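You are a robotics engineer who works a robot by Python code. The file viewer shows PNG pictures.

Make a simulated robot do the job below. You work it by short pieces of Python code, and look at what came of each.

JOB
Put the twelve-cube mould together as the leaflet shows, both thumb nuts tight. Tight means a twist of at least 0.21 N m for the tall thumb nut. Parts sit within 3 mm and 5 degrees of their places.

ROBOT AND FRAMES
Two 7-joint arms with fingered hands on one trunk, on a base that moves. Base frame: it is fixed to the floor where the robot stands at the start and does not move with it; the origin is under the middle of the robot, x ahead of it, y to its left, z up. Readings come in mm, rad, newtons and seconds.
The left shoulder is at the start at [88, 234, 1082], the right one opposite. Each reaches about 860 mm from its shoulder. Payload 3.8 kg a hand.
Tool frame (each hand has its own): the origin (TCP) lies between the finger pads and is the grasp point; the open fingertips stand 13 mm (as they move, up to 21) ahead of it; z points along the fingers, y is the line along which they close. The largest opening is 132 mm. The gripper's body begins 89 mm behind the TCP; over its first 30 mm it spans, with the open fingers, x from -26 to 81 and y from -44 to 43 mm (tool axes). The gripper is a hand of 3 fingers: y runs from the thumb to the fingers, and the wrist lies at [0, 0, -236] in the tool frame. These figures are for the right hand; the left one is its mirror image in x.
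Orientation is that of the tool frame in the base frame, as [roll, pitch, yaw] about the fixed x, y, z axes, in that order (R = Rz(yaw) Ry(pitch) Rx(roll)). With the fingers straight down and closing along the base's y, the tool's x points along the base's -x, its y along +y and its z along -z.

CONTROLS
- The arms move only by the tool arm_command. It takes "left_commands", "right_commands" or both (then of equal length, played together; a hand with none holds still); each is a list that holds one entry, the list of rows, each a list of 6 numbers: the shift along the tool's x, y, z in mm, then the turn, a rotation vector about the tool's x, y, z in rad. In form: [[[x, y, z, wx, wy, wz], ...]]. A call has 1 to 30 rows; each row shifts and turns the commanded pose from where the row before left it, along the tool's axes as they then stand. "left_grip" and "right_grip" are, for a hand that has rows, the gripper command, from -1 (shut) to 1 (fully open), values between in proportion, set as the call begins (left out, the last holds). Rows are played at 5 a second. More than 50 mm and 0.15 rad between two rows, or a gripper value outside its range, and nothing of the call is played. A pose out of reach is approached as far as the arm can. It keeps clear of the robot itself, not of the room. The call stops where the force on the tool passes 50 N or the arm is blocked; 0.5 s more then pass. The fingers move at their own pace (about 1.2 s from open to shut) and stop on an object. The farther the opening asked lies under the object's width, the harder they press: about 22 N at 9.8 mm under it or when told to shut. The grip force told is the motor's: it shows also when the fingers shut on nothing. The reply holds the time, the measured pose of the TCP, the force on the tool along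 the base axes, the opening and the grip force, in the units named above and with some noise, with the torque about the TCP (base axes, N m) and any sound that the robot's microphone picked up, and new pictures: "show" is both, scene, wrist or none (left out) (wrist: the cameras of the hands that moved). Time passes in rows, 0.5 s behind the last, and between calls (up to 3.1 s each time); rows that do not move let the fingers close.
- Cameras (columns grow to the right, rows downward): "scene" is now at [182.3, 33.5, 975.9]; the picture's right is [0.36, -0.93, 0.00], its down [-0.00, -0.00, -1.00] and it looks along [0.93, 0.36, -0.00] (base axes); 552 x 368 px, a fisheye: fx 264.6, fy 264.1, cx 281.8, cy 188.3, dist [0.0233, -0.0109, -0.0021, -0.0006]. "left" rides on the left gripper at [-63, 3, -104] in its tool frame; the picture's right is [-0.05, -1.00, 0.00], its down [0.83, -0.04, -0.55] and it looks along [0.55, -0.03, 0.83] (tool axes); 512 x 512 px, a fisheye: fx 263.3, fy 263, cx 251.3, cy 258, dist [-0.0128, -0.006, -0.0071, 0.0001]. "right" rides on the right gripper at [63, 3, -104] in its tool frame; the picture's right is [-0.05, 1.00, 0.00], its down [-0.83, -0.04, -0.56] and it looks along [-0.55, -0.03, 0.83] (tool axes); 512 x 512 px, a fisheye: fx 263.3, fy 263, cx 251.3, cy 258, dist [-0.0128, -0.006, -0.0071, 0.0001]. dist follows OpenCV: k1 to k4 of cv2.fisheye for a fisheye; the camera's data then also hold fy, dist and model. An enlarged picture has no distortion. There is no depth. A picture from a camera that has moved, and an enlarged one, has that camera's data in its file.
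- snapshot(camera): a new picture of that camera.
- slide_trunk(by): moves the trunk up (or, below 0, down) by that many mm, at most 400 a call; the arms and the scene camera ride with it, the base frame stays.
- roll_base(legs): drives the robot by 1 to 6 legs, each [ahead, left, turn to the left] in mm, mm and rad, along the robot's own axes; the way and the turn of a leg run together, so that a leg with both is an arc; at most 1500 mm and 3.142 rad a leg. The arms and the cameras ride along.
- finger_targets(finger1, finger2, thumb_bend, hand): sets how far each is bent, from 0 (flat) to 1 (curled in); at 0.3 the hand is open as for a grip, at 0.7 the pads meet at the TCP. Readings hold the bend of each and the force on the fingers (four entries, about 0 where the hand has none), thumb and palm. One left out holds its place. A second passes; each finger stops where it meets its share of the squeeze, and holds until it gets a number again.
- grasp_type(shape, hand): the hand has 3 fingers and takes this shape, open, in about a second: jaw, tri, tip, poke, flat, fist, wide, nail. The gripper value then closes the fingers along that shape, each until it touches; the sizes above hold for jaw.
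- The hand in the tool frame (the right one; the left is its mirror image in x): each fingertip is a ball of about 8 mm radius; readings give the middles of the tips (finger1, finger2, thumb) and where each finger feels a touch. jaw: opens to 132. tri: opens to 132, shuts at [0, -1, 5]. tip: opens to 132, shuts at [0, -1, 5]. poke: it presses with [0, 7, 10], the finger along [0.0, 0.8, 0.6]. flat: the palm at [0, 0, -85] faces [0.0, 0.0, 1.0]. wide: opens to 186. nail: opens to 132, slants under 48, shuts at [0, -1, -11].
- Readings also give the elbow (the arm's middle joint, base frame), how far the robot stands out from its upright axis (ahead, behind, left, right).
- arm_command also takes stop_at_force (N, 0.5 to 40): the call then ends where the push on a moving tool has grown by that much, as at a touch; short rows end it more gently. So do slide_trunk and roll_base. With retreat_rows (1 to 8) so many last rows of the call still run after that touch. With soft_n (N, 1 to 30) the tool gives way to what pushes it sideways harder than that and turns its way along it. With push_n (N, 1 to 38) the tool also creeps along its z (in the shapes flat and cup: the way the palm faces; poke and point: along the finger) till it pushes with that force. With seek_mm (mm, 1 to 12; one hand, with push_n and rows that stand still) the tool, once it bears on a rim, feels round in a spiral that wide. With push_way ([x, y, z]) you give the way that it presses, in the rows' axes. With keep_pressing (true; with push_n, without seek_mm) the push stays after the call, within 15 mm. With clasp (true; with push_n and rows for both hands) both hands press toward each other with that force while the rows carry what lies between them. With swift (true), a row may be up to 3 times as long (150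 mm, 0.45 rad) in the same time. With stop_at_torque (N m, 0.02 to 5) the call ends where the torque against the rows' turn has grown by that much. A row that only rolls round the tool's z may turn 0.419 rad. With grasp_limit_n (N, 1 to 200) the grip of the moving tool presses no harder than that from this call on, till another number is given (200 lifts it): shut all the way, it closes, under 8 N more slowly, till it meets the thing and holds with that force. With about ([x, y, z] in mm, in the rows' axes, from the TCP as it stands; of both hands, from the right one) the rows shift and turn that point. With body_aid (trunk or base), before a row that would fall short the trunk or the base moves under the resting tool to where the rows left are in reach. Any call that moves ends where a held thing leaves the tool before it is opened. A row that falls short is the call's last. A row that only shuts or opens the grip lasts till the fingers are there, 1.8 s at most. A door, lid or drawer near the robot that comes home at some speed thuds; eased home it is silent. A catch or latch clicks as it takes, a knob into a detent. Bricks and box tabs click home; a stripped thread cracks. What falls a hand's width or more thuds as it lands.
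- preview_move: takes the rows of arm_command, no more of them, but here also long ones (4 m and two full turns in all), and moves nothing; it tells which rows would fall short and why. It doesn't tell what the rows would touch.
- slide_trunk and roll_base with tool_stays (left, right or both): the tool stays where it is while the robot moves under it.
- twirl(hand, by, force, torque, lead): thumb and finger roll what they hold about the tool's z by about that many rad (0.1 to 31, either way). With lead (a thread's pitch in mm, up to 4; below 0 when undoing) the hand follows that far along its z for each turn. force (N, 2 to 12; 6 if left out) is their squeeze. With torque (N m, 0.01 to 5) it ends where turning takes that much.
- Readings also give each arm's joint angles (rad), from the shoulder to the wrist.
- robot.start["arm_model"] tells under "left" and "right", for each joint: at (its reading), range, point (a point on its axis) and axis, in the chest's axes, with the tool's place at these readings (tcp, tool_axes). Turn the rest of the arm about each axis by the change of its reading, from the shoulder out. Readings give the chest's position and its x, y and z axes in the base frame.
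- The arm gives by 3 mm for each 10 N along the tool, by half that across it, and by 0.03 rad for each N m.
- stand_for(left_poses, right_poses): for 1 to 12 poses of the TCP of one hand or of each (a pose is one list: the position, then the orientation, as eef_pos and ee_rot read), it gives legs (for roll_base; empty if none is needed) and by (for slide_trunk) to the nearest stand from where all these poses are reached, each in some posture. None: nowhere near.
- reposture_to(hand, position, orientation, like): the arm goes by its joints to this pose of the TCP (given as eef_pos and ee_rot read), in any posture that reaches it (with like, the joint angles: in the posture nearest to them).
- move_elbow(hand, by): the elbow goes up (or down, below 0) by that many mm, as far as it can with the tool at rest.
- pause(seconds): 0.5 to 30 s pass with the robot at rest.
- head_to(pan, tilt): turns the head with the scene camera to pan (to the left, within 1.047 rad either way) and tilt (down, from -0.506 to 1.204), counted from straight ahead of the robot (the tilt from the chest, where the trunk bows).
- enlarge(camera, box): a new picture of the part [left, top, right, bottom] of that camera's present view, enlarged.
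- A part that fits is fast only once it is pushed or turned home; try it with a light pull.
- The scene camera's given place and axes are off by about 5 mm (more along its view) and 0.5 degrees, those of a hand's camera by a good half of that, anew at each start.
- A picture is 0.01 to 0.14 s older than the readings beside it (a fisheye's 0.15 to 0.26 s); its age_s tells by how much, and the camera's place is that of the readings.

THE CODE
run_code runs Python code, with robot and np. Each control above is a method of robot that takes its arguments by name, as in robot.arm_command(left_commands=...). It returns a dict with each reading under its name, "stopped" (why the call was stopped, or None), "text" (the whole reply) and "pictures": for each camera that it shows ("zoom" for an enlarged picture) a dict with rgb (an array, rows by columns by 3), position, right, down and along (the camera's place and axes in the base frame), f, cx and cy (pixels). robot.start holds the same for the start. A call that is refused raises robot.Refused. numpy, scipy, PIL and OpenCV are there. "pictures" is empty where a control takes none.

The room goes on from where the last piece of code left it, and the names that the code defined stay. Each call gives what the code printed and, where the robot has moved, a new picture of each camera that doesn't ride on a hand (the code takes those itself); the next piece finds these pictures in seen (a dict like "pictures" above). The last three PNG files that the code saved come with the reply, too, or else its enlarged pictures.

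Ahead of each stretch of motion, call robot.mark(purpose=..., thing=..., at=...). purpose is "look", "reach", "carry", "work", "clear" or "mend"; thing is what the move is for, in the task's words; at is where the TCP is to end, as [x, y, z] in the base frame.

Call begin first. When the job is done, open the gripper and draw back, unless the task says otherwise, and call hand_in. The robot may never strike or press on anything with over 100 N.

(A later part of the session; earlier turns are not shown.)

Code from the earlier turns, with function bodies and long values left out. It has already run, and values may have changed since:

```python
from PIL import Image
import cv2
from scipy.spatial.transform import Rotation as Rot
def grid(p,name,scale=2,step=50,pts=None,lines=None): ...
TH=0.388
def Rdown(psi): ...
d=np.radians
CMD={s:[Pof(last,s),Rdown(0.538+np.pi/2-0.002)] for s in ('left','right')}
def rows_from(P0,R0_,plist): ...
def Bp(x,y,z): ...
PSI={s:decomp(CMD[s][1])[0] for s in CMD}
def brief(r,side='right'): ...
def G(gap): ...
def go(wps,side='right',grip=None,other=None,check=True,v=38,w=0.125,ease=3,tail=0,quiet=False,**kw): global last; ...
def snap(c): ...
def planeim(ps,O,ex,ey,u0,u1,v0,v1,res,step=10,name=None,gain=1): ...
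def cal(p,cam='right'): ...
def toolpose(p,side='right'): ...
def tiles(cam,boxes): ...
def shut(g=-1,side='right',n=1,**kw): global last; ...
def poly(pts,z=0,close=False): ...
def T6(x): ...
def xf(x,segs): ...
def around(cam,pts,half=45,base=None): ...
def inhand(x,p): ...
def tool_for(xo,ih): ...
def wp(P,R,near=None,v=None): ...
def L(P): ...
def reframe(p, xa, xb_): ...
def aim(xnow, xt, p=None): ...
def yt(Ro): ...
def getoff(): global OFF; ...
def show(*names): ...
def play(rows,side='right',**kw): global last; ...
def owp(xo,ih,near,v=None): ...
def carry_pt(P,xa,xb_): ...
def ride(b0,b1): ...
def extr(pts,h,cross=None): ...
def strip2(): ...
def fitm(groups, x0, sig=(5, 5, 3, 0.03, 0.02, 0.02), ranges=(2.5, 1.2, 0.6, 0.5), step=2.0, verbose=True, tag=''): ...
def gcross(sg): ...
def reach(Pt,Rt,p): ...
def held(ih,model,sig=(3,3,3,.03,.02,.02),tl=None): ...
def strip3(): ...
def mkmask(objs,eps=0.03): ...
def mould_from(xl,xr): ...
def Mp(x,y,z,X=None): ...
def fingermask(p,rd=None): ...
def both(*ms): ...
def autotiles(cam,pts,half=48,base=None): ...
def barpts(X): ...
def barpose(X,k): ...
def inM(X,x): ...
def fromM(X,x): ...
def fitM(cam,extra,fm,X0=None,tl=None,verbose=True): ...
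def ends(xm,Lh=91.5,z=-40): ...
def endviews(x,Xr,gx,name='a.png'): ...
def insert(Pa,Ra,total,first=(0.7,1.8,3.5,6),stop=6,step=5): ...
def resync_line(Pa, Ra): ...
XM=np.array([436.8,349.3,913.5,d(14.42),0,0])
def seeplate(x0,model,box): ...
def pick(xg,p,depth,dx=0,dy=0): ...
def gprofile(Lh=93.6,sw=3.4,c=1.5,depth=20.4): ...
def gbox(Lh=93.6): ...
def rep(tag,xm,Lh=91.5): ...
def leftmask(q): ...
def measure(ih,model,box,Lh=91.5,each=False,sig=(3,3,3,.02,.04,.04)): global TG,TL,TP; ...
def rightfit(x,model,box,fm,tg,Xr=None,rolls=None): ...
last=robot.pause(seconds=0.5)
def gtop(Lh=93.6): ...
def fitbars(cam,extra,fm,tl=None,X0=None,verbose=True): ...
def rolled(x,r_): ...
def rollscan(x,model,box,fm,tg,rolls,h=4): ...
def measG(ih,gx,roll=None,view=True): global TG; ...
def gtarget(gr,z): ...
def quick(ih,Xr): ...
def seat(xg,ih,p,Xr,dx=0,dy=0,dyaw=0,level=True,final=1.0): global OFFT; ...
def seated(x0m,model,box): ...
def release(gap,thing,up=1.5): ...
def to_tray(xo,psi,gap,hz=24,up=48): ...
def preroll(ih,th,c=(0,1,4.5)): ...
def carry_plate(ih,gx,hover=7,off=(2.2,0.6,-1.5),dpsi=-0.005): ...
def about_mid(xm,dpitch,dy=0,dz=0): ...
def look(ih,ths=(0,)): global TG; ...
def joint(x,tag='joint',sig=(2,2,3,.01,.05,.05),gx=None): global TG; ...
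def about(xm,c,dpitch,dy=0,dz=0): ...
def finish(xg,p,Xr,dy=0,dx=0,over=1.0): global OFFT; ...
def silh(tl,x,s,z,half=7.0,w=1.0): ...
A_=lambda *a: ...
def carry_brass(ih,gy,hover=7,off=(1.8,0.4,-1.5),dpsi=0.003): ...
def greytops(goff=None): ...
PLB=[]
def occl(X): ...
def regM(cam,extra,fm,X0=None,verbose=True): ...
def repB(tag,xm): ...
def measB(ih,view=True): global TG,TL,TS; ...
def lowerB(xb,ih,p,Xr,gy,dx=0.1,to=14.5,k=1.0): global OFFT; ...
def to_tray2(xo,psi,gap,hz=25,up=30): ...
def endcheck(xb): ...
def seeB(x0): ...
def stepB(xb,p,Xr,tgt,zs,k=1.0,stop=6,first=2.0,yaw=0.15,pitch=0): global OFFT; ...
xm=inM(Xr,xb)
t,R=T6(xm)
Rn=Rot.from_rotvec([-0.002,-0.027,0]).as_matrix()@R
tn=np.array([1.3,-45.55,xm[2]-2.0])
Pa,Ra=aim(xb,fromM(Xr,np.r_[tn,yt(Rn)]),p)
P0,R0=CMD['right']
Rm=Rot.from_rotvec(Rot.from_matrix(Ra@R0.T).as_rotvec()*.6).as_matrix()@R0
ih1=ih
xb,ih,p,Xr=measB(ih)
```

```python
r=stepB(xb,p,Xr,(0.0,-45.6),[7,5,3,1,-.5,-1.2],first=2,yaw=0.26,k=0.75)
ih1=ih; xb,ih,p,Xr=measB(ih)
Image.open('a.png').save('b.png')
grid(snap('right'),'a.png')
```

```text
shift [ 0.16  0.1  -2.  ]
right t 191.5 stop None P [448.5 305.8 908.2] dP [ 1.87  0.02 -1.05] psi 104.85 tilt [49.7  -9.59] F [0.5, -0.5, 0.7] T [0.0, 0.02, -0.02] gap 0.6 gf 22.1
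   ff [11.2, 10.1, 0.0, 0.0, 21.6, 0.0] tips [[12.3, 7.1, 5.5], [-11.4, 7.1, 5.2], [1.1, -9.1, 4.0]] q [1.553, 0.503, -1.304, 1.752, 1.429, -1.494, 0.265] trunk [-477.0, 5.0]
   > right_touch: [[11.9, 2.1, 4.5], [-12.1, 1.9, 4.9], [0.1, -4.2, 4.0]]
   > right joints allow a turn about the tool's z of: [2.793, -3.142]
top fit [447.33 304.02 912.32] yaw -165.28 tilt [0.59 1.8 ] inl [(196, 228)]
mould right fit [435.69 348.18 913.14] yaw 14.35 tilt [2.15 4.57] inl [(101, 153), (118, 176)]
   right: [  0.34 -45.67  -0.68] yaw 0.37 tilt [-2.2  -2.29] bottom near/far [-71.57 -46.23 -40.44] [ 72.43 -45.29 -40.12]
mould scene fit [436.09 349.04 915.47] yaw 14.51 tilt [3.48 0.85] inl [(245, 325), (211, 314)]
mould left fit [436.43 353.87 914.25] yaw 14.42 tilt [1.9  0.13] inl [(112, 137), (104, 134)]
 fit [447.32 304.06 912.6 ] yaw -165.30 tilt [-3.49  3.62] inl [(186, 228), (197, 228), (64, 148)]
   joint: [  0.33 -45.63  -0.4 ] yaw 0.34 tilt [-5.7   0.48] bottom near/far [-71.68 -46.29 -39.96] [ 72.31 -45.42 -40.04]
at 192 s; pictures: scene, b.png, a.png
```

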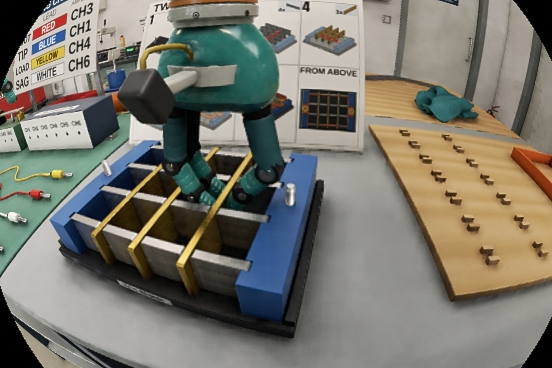

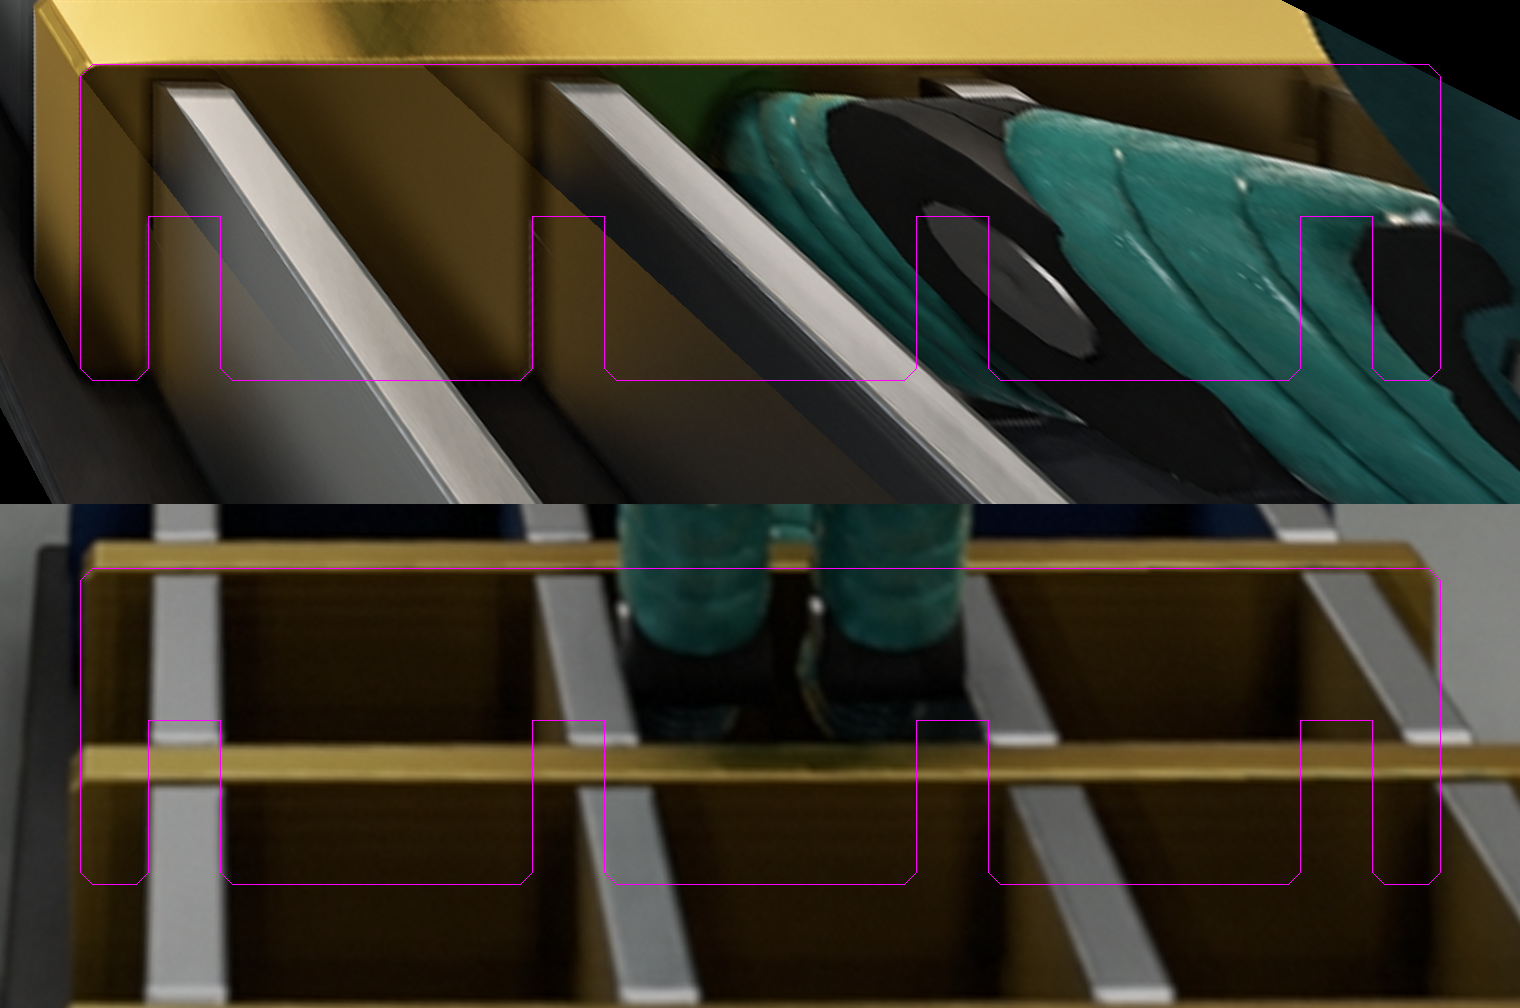

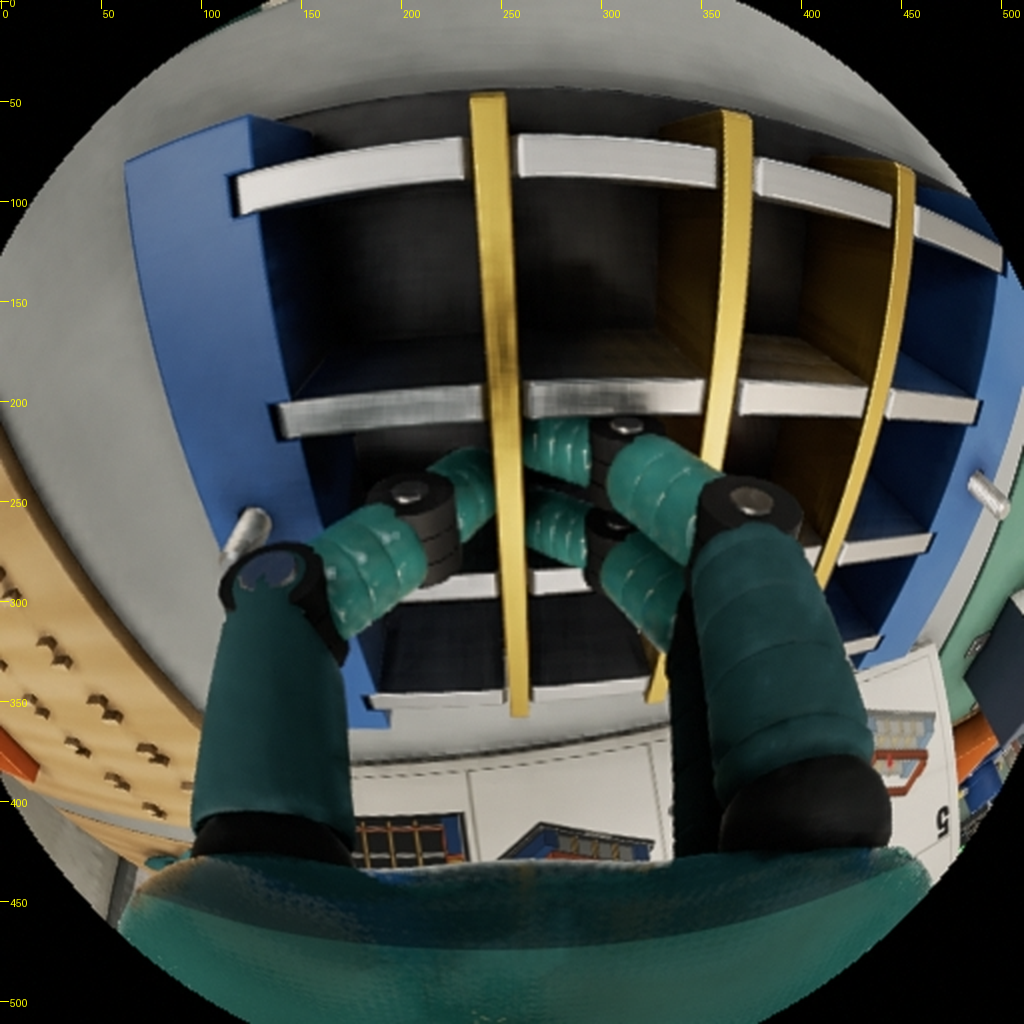

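```python
PLB.append(np.array([0.3,-45.6,-.4,d(180),0,0]))
P0,R0=CMD['right']
robot.mark(purpose='clear',thing='third brass plate',at=L(P0+[0,0,48]))
Tc=Bp(667,-463,930); u=(Tc-P0); u[2]=0; u/=np.linalg.norm(u)
play([[0.]*6]+rows_from(P0,R0,[(P0+[0,0,3],R0),(P0+[0,0,14],R0),(P0+[0,0,31],R0),(P0+[0,0,45]+u*8,R0)]),right_grip=G(15))
robot.mark(purpose='reach',thing='orange collar',at=L(Bp(667,-463,885)))
P1=CMD['right'][0]; mid=P1*.25+Tc*.75; mid[2]=958
r=go([(mid,TH+d(88),(0,0)),(Tc-[1.5,0,-2.5],TH+d(89),None,24)],v=42,ease=2.5,grip=1.0)
r=robot.grasp_type(shape='wide',hand='right'); last=r; brief(r,'right')
p=snap('right'); grid(p,'a.png')
tz=tiles('scene',[[128,70,248,150],[240,70,365,150]])
Image.fromarray(np.hstack([cv2.resize(q['rgb'],(800,530),interpolation=cv2.INTER_CUBIC) for q in tz])).save('b.png')
```

```text
right t 193.8 stop None P [453.6 299.6 951.2] dP [ 2.3   0.32 -3.05] psi 104.85 tilt [ 49.96 -10.56] F [-0.4, 0.0, 0.4] T [-0.04, 0.01, 0.0] gap 14.4 gf 0.0
   ff [0.0, 0.0, 0.0, 0.1, 0.0, 0.1] tips [[12.3, 16.9, 5.5], [-12.3, 16.4, 4.7], [0.5, -16.6, 4.4]] q [1.606, 0.546, -1.239, 1.782, 1.503, -1.553, 0.262] trunk [-477.0, 5.0]
   > right joints allow a turn about the tool's z of: [2.793, -3.142]
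rows 21
right t 198.4 stop None P [ 793.  -175.3  929.7] dP [ 1.91  0.93 -2.8 ] psi 111.35 tilt [2.25 4.1 ] F [-0.3, 0.4, 0.4] T [-0.01, -0.01, 0.0] gap 130.7 gf 0.1
   ff [0.0, 0.1, 0.1, 0.0, 0.1, 0.0] tips [[11.9, 74.2, 4.3], [-11.8, 73.6, 4.7], [-0.4, -74.8, 4.0]] q [1.117, 1.557, -1.141, 1.333, 1.737, -1.386, -1.37] trunk [-477.0, 5.0]
   > right joints allow a turn about the tool's z of: [4.363, -1.571]
right t 199.3 stop None P [ 792.9 -175.6  929.7] dP [ 1.81  0.63 -2.8 ] psi 111.35 tilt [0.39 3.37] F [-0.6, 0.0, 0.6] T [-0.02, 0.03, 0.02] gap 185.9 gf 0.0
   ff [0.1, 0.0, 0.1, 0.0, 0.0, 0.1] tips [[12.1, 101.7, -12.0], [-11.3, 101.9, -12.1], [-0.4, -102.6, -14.9]] q [1.117, 1.559, -1.141, 1.335, 1.737, -1.386, -1.368] trunk [-477.0, 5.0]
at 199 s; pictures: scene, a.png, b.png
```

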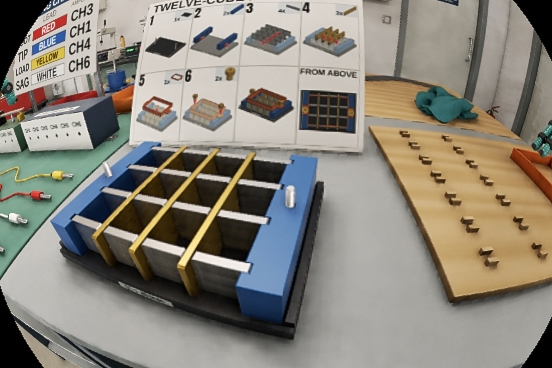

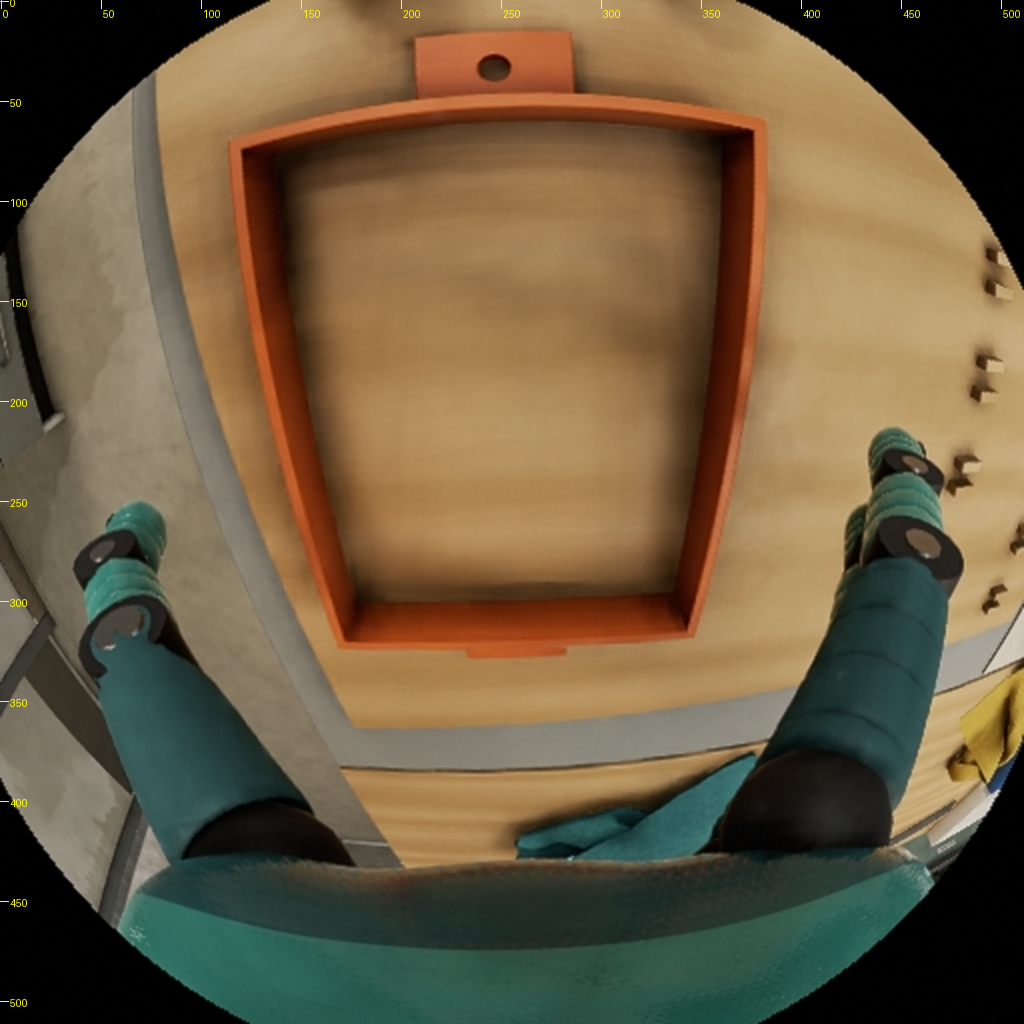

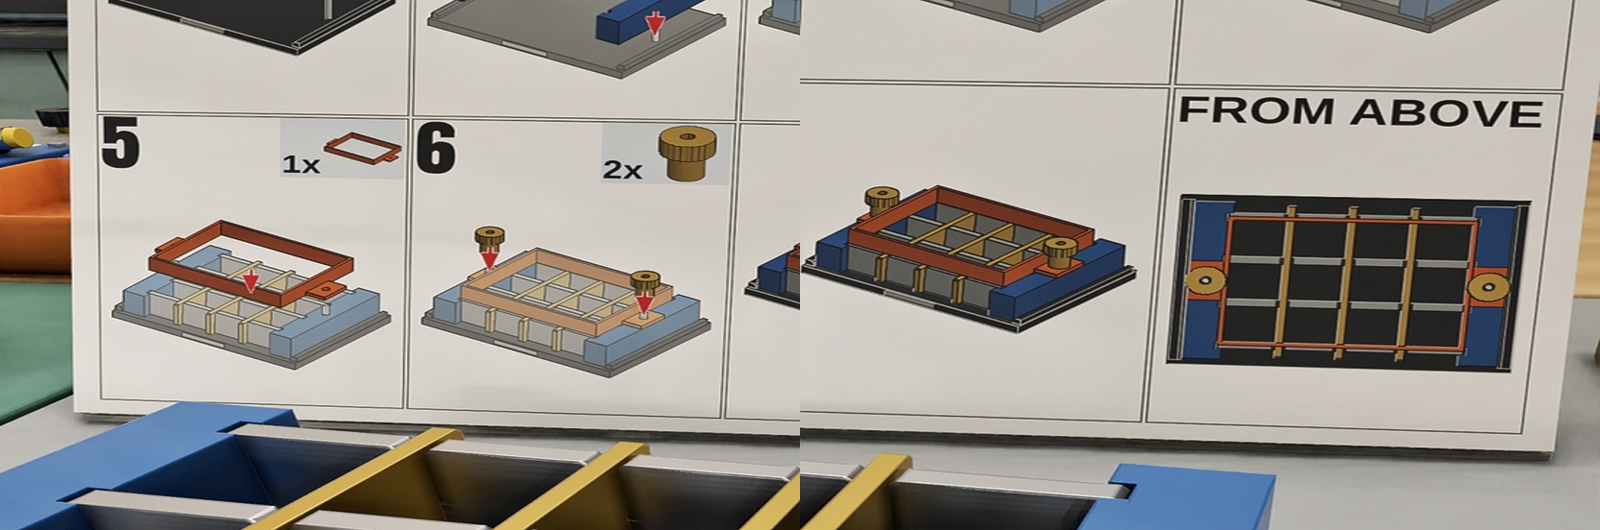

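```python
def collar_model(Lo=93,Wo=72,w=4,H=25,tw=20,tl=120,tt=6,hy=106,hr=4.3):
    # origin: centre, at the wall's top; x along the length
    rect=lambda a,b,z:poly([(a,b,z),(-a,b,z),(-a,-b,z),(a,-b,z)],0,True)
    S=rect(Lo,Wo,0)+rect(Lo-w,Wo-w,0)+rect(Lo-w,Wo-w,-H)+rect(Lo,Wo,-H)
    S+=[(A_(a*Lo,b*Wo,0),A_(a*Lo,b*Wo,-H)) for a in (1,-1) for b in (1,-1)]
    for s in (1,-1):
        S+=poly([(s*Lo,tw,tt-H),(s*tl,tw,tt-H),(s*tl,-tw,tt-H),(s*Lo,-tw,tt-H)],0,False)
        an=np.linspace(0,2*np.pi,17); S+=poly([(s*hy+hr*np.cos(a),hr*np.sin(a),tt-H) for a in an],0,False)
    B=[[Lo-w,Lo,-Wo,Wo,-H,0],[-Lo,-Lo+w,-Wo,Wo,-H,0],[-Lo,Lo,Wo-w,Wo,-H,0],[-Lo,Lo,-Wo,-Wo+w,-H,0],[Lo,tl,-tw,tw,-H,tt-H],[-tl,-Lo,-tw,tw,-H,tt-H]]
    return S,B
xc0=np.r_[Bp(667,-463,894.5),TH+d(179),0,0]
t,R=T6(xc0)
TC=autotiles('right',[t+R@[a,b,0] for a in (106,91,45,0,-45,-91) for b in (0,70,-70,35,-35)],44)
print(len(TC))
COL,COLB=collar_model()
xc=fitm([(TC,COL[:8],None)],xc0,sig=(5,5,4,.03,.004,.004),ranges=(5,3,1.5,1,.7),tag='collar')
t,R=T6(xc)
planeim(TC,t,R[:,0],-R[:,1],-100,100,-80,80,0.15,step=4,name='a.png')
planeim(TC,t-[0,0,19],R[:,0],-R[:,1],85,130,-26,26,0.06,step=2,name='b.png')
print(R.T@(TC[0]['position']-t))
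```

```text
24
collar fit [ 791.97 -175.38  894.25] yaw 200.53 tilt [-0.07  3.28] inl [(552, 644)]
[ 60.83  -0.11 138.2 ]
at 199 s; pictures: a.png, b.png
```

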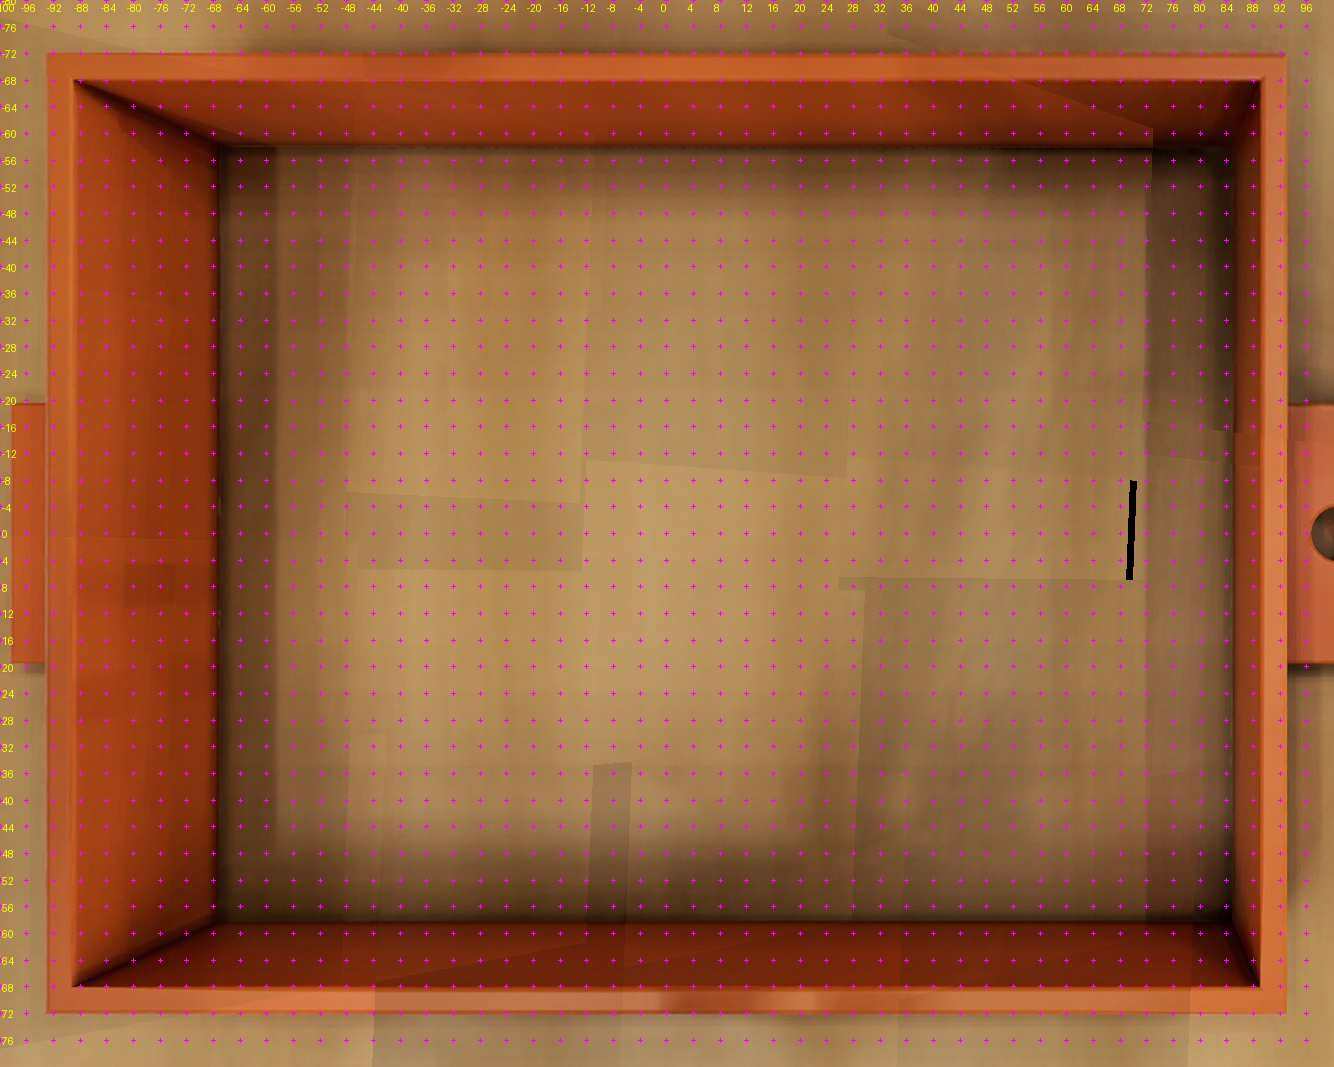

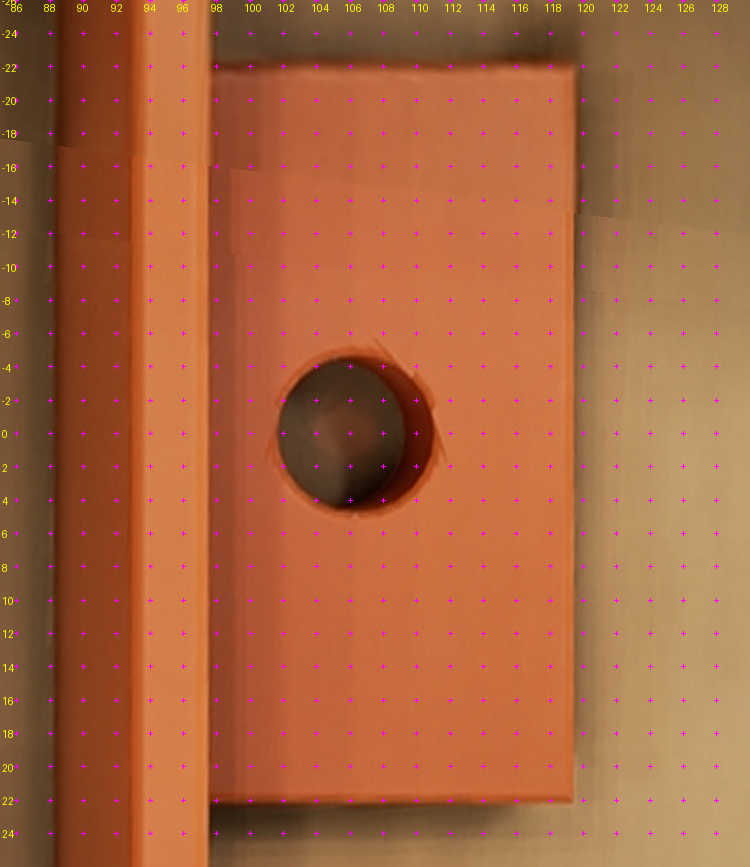

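```python
COL,COLB=collar_model(H=24,tw=22,tl=119,hr=4.6)
p=snap('right'); t,R=T6(np.r_[xc[:4],0,0])
Pa,Ra=reach(t+[0,0,-8.3],Rdown(xc[3]-d(90)),p); print(Pa,Pa-CMD['right'][0])
r=go([wp(Pa+[0,0,14],Ra,v=16),wp(Pa,Ra,v=12)],ease=1.5,grip=0.78)
assert r and r['stopped'] is None and abs(r['right_ft_force'][2])<3
shut(n=2)
p=snap('right'); fm=fingermask(p); t,R=T6(xc)
def coltiles(x):
    t,R=T6(x); return autotiles('right',[t+R@[a,b,z] for a,b,z in [(106,0,-18),(91,60,0),(91,-60,0),(91,25,0),(91,-25,0),(45,70,0),(45,-70,0),(0,70,0),(0,-70,0),(-60,70,0),(-60,-70,0),(-91,35,0),(-91,-35,0)]],46)
TC=coltiles(xc)
xc1=fitm([(TC,COL,both(mkmask([(xc,COLB)]),fm))],xc,sig=(3,3,3,.02,.02,.02),ranges=(3,2,1,.7),tag='gripped'); ih=inhand(xc1,p); print(ih)
grid(cal(p),'a.png',lines=xf(xc1,COL[:8]))
```

```text
[ 790.41 -176.81  888.72] [ -0.68  -0.58 -43.78]
rows 5
right t 200.7 stop None P [ 792.5 -176.6  885.8] dP [ 2.09  0.21 -2.92] psi 110.78 tilt [-1.84  0.37] F [-0.2, -0.3, 0.7] T [0.02, -0.03, -0.01] gap 167.4 gf 0.1
   ff [0.0, 0.1, 0.0, 0.1, 0.0, 0.0] tips [[12.1, 89.8, -5.3], [-11.4, 90.0, -4.5], [-0.2, -91.0, -6.8]] q [1.091, 1.539, -1.203, 1.333, 1.742, -1.281, -1.363] trunk [-477.0, 5.0]
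   > right joints allow a turn about the tool's z of: [4.363, -1.571]
right t 202.6 stop None P [ 792.3 -178.4  886.9] dP [ 1.89 -1.59 -1.82] psi 110.78 tilt [ 0.91 -0.72] F [1.0, -0.3, 2.1] T [0.24, 0.11, -0.01] gap 144.8 gf 21.5
   ff [11.1, 10.8, 0.0, 0.0, 22.7, 0.0] tips [[12.3, 79.0, 1.8], [-11.8, 79.2, 2.4], [0.5, -79.2, 0.9]] q [1.091, 1.541, -1.201, 1.335, 1.744, -1.281, -1.363] trunk [-477.0, 5.0]
   > right_touch: [[12.7, 72.2, -9.4], [-10.7, 71.8, -8.6], [-0.5, -71.3, -8.7]]
   > right joints allow a turn about the tool's z of: [4.363, -1.571]
gripped fit [ 792.76 -177.54  894.8 ] yaw 200.60 tilt [-5.51 -1.84] inl [(784, 997)]
(array([-0.22, -0.55, -7.05]), array([[ 1.  ,  0.  ,  0.  ],
       [ 0.  , -1.  ,  0.01],
       [ 0.  , -0.01, -1.  ]]))
at 203 s; pictures: scene, a.png
```

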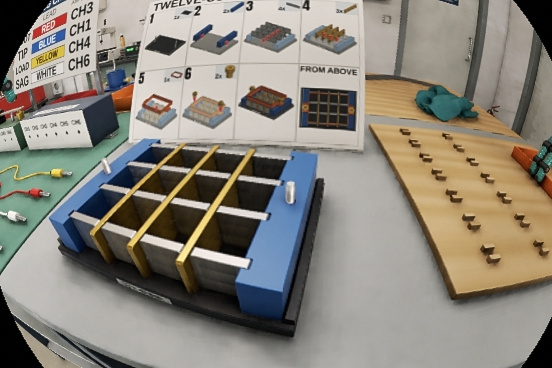

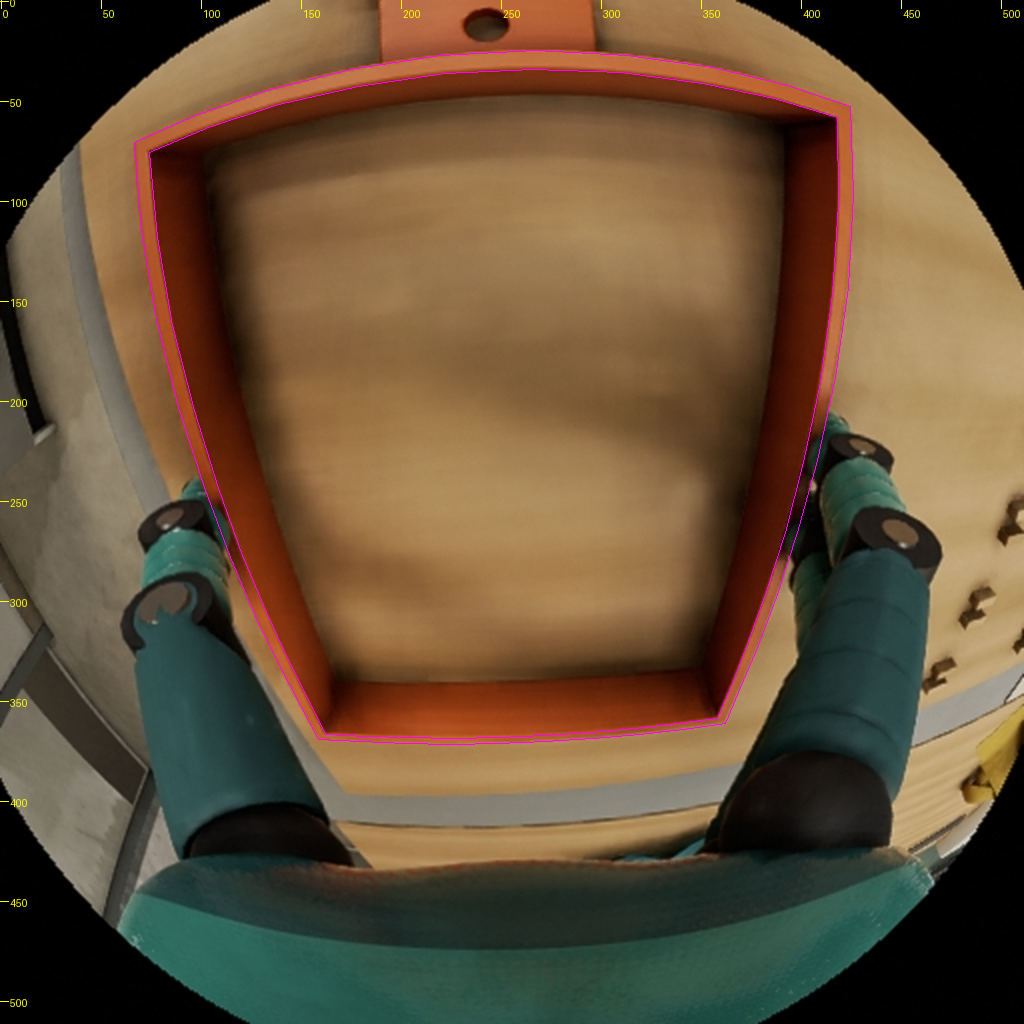

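```python
robot.mark(purpose='carry',thing='orange collar',at=L(Mp(0,0,17)))
P0,R0=CMD['right']
play(rows_from(P0,R0,[(P0+[0,0,z],R0) for z in (2,5,9,13)])+[[0.]*6]*2)
def incol(ih,rg=(3,2,1,.7)):
    global TC
    p=snap('right'); fm=fingermask(p); P,R=toolpose(p); x=np.r_[P+R@ih[0],yt(R@ih[1])]; TC=coltiles(x)
    x=fitm([(TC,COL,both(mkmask([(x,COLB)]),fm))],x,sig=(3,3,3,.02,.03,.03),ranges=rg,tag='collar'); i2=inhand(x,p)
    print('   in hand',i2[0],'rot',Rot.from_matrix(i2[1]@np.diag([1,-1,-1])).as_rotvec()*1000); return x,i2,p
xc1,ih,p=incol(ih)
grid(cal(p),'a.png',lines=xf(xc1,COL[:8]))
```

```text
right t 203.8 stop None P [ 791.9 -176.8  899.8] dP [ 1.49  0.01 -1.92] psi 110.66 tilt [-3.94 -2.56] F [-0.6, -0.9, -1.5] T [0.0, 0.01, 0.01] gap 143.5 gf 22.6
   ff [11.5, 11.2, 0.0, 0.1, 22.9, 0.1] tips [[12.3, 79.0, 1.8], [-11.8, 79.2, 2.4], [0.5, -79.2, 0.9]] q [1.107, 1.557, -1.192, 1.349, 1.74, -1.306, -1.354] trunk [-477.0, 5.0]
   > right_touch: [[12.0, 72.2, -7.7], [-12.5, 72.5, -7.5], [-0.2, -71.5, -9.1]]
   > right joints allow a turn about the tool's z of: [4.363, -1.571]
collar fit [ 792.7  -177.18  905.  ] yaw -159.43 tilt [-6.06 -2.03] inl [(767, 998)]
   in hand [-0.25 -0.27 -6.74] rot [ 2.71 -0.54  2.69]
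at 204 s; pictures: scene, a.png
```

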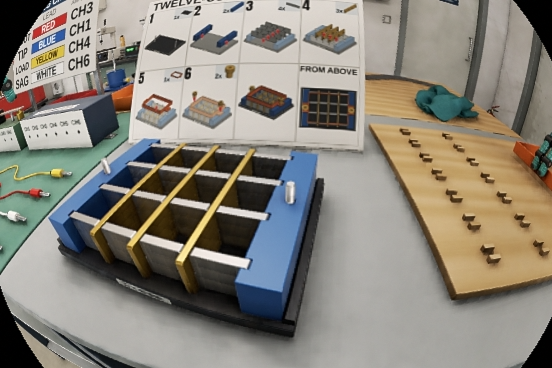

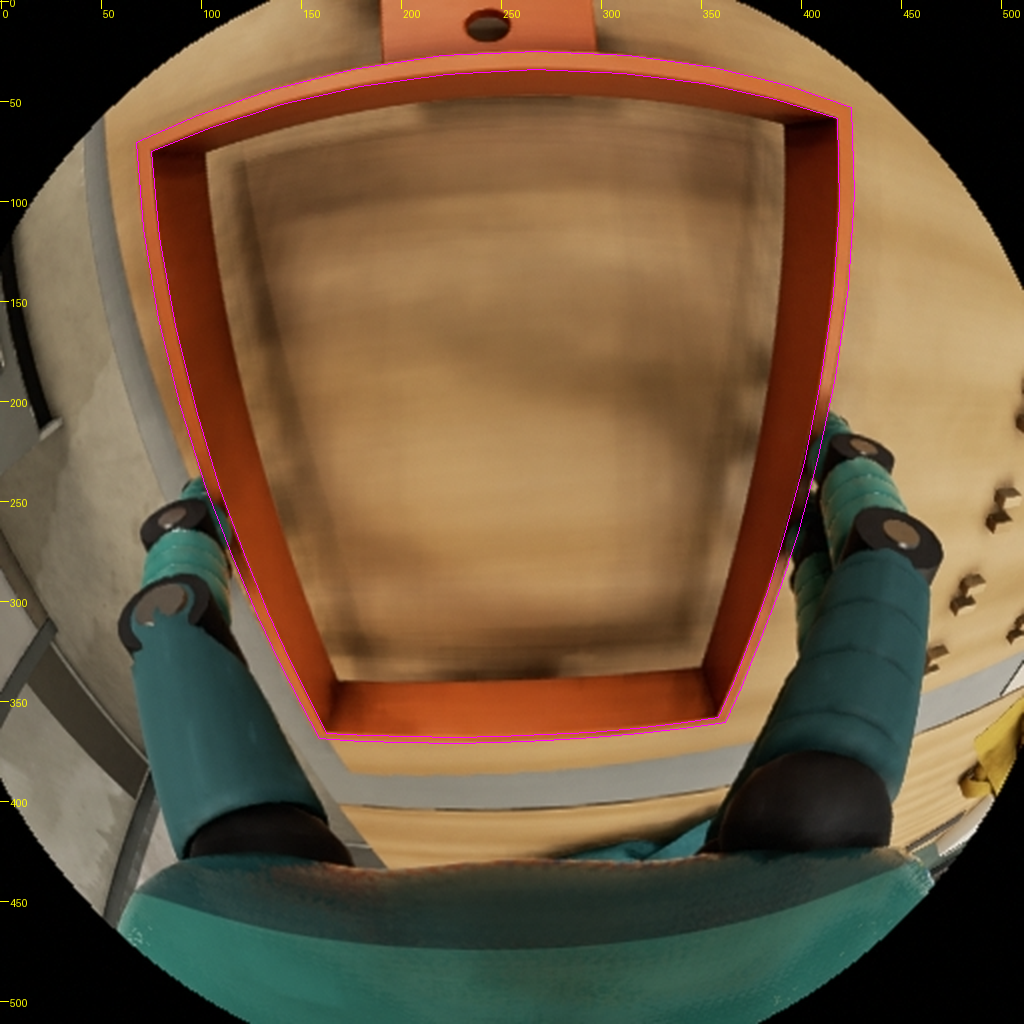

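```python
P0=CMD['right'][0]; ps=PSI['right']
Pt,Rt=tool_for(fromM(XM,[0,0,24+17.3+5,d(90)]),ih); Pt=Pt-np.array([1.8,0.4,-1.5]); w=wp(Pt,Rt,near=d(14)); print(w)
zt=Pt[2]+14
m1=np.r_[Bp(600,-200,0)[:2],zt]; a=P0*.88+m1*.12; a[2]=935; m2=Mp(8,-45,0); m2[2]=zt
r=go([(a,ps-.05,None,20),(m1,d(58),w[2]*.6),(m2,w[1]+.04,w[2]),(Pt+[0,0,7],w[1],w[2],18),(Pt,w[1],w[2],5)],v=36,ease=2.5,tail=2)
xc1,ih,p=incol(ih)
grid(cal(p),'a.png',lines=xf(xc1,COL[:8])); grid(snap('left'),'b.png')
```

```text
(array([435.22, 349.22, 954.56]), np.float64(0.25436860819937884), array([ 0., -0.]))
rows 28
right t 209.5 stop None P [436.3 349.9 951.6] dP [ 1.08  0.68 -2.96] psi 14.51 tilt [ 4.77 -2.48] F [0.3, 0.3, -1.8] T [-0.01, -0.01, 0.01] gap 143.4 gf 21.9
   ff [11.7, 10.6, 0.0, 0.1, 22.4, 0.1] tips [[11.8, 80.4, 0.7], [-11.9, 79.7, 0.9], [0.0, -78.4, 1.6]] q [1.682, 0.374, -1.279, 1.538, 1.553, -1.559, 1.782] trunk [-477.0, 5.0]
   > right_touch: [[11.4, 74.2, -8.8], [-10.4, 72.5, -7.9], [0.1, -71.4, -8.6]]
   > right joints allow a turn about the tool's z of: [1.222, -4.712]
collar fit [438.97 349.07 958.76] yaw 104.44 tilt [12.63 -4.42] inl [(920, 1001)]
   in hand [-0.29  0.91 -6.07] rot [-6.36  4.54  2.73]
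at 210 s; pictures: scene, a.png, b.png
```

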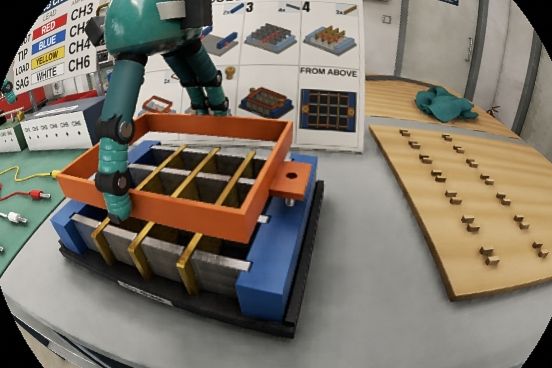

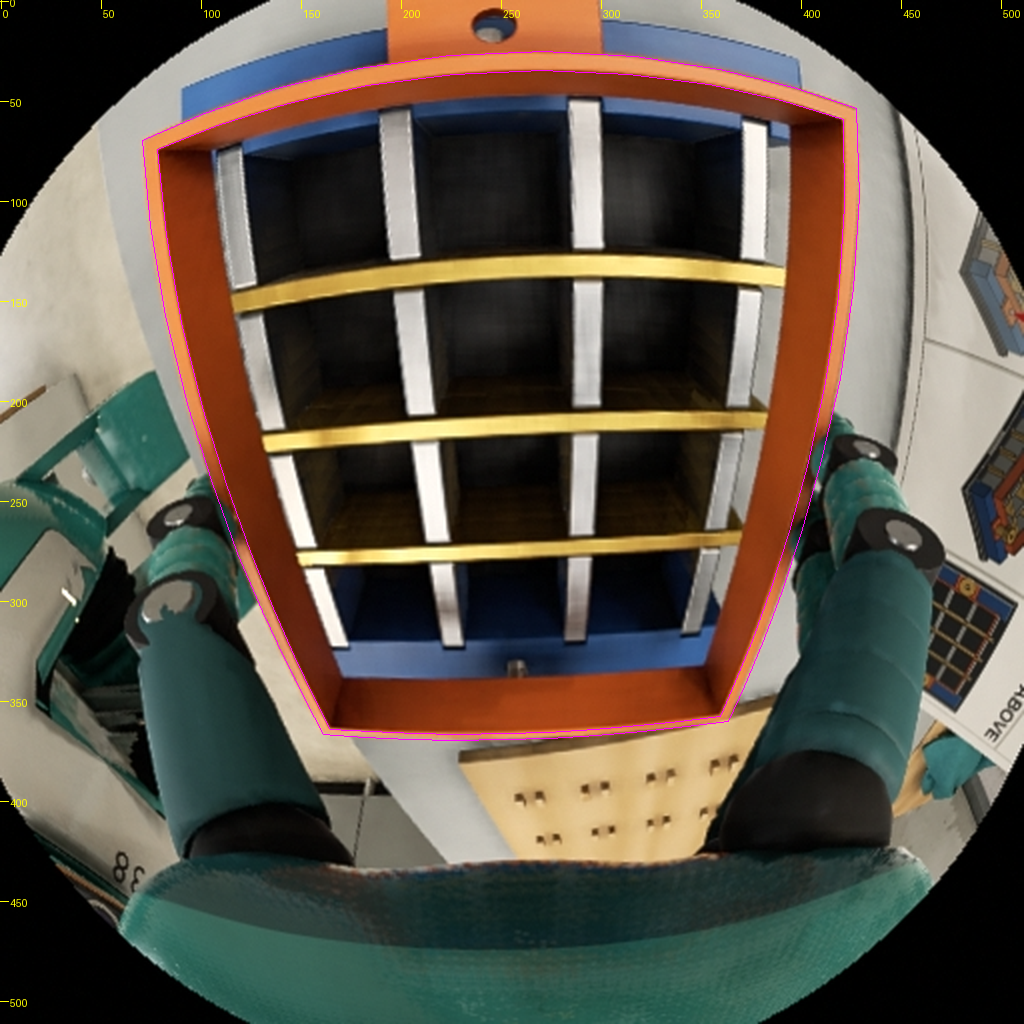

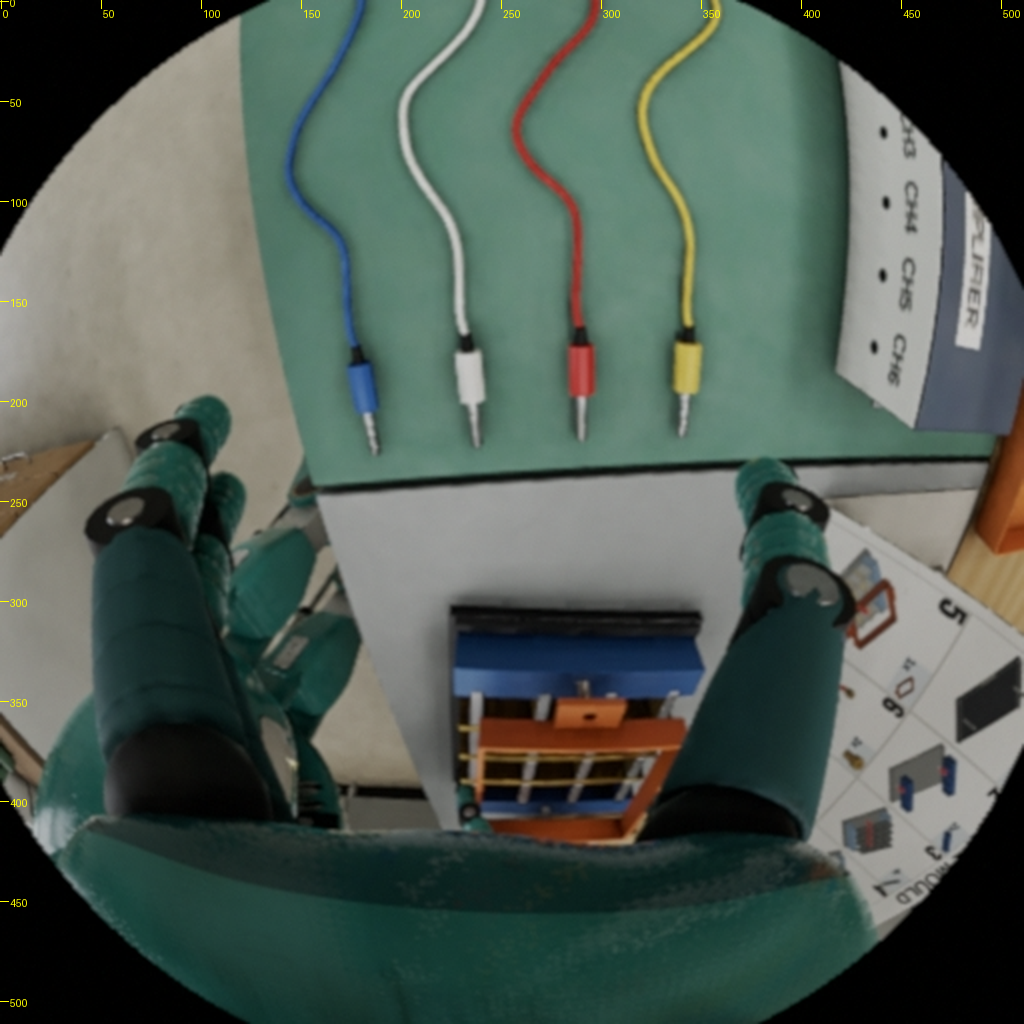

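```python
def stud(k,X): 
    an=np.linspace(0,2*np.pi,25); S=[]
    for r_,z in ((3,17.3),(4,16.3),(4,0)): S+=poly([(r_*np.cos(a),106*k+r_*np.sin(a),z) for a in an])
    return xf(X,S)
def repC(tag,xm):
    t,R=T6(xm); print('   %s:'%tag,xm[:3],'yaw %.2f'%np.degrees(xm[3]),'tilt',xm[4:]*1000,'holes L/R',t+R@[106,0,-24],t+R@[-106,0,-24])
def measC(ih):
    global TS,TL
    x,ih,p=incol(ih); fm=fingermask(p)
    Xr,_=regM('right',[(x,COLB)],fm); repC('right',inM(Xr,x)); t,R_=T6(x)
    Xs,_=regM('scene',[(x,COLB)],fm); TS=[reframe(q,Xs,Xr) for q in autotiles('scene',[t+R_@a for a in [(-106,0,-18),(-91,60,-12),(-91,-60,-12),(-45,70,-12),(45,70,-12),(90,70,-12),(0,-70,-12),(80,-60,-10)]],46)]
    Xl,tl=regM('left',[(x,COLB)],fm); TL=[reframe(q,Xl,Xr) for q in tl]; lm=leftmask(None)
    mk=both(mkmask([(x,COLB)]+occl(Xr)),fm)
    xs=fitm([(TS,COL,mk)],x,sig=(2,2,2,.01,.01,.01),ranges=(2,1.2,.8),verbose=False); repC('scene',inM(Xr,xs))
    xl=fitm([(TL,COL,both(mk,lm))],x,sig=(2,1,1,.005,.005,.005),ranges=(2,1.2,.8),verbose=False); repC('left ',inM(Xr,xl))
    x=fitm([(TC,COL,mk),(TS,COL,mk),(TL,COL,both(mk,lm))],x,sig=(2,2,2,.01,.02,.02),ranges=(2,1.2,.8,.7)); repC('joint',inM(Xr,x))
    ims=[]
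    for cam,X_,k,h in (('right',Xr,1,22),('scene',Xs,-1,26),('left',Xl,1,20)):
        q=around(cam,[Mp(0,106*k,20,X_)],h)[0]; q=reframe(q,X_,Xr) if cam!='right' else q
        ims.append(np.vstack([cv2.resize(np.array(grid(q,None,scale=1,step=0,lines=stud(k,Xr)+xf(x,COL[20:]))),(512,512)),cv2.resize(q['rgb'],(512,512))]))
    Image.fromarray(np.hstack(ims)).save('a.png')
    return x,inhand(x,p),p,Xr
xc1,ih,p,Xr=measC(ih)
```

```text
collar fit [438.96 349.08 958.75] yaw 104.44 tilt [12.6  -4.43] inl [(923, 1000)]
   in hand [-0.28  0.9  -6.07] rot [-6.36  4.5   2.67]
mould right fit [436.31 349.26 914.76] yaw 14.27 tilt [-4.64  4.67] inl [(103, 204), (238, 448)]
   right: [ 2.27 -0.98 44.01] yaw 90.18 tilt [ 14.46 -13.07] holes L/R [  2.25 105.36  21.54] [   2.93 -106.62   18.48]
mould scene fit [435.93 348.77 915.62] yaw 14.49 tilt [2.65 0.51] inl [(216, 272), (216, 318)]
mould left fit [436.33 354.07 914.35] yaw 14.44 tilt [1.73 0.06] inl [(100, 174), (104, 187)]
   scene: [ 2.95  0.78 44.15] yaw 89.92 tilt [ 5.87 -9.72] holes L/R [  3.33 106.92  20.77] [   3.04 -105.07   19.52]
   left : [ 2.75 -2.14 43.43] yaw 90.20 tilt [ 10.19 -12.35] holes L/R [  2.67 104.1   20.51] [   3.42 -107.89   18.36]
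 fit [439.34 349.28 958.92] yaw 104.53 tilt [8.9  0.35] inl [(734, 1000), (379, 868), (292, 491)]
   joint: [ 2.69 -0.88 44.17] yaw 90.26 tilt [12.06 -7.52] holes L/R [  2.38 105.4   21.45] [   3.36 -106.58   18.9 ]
at 210 s; pictures: a.png
```

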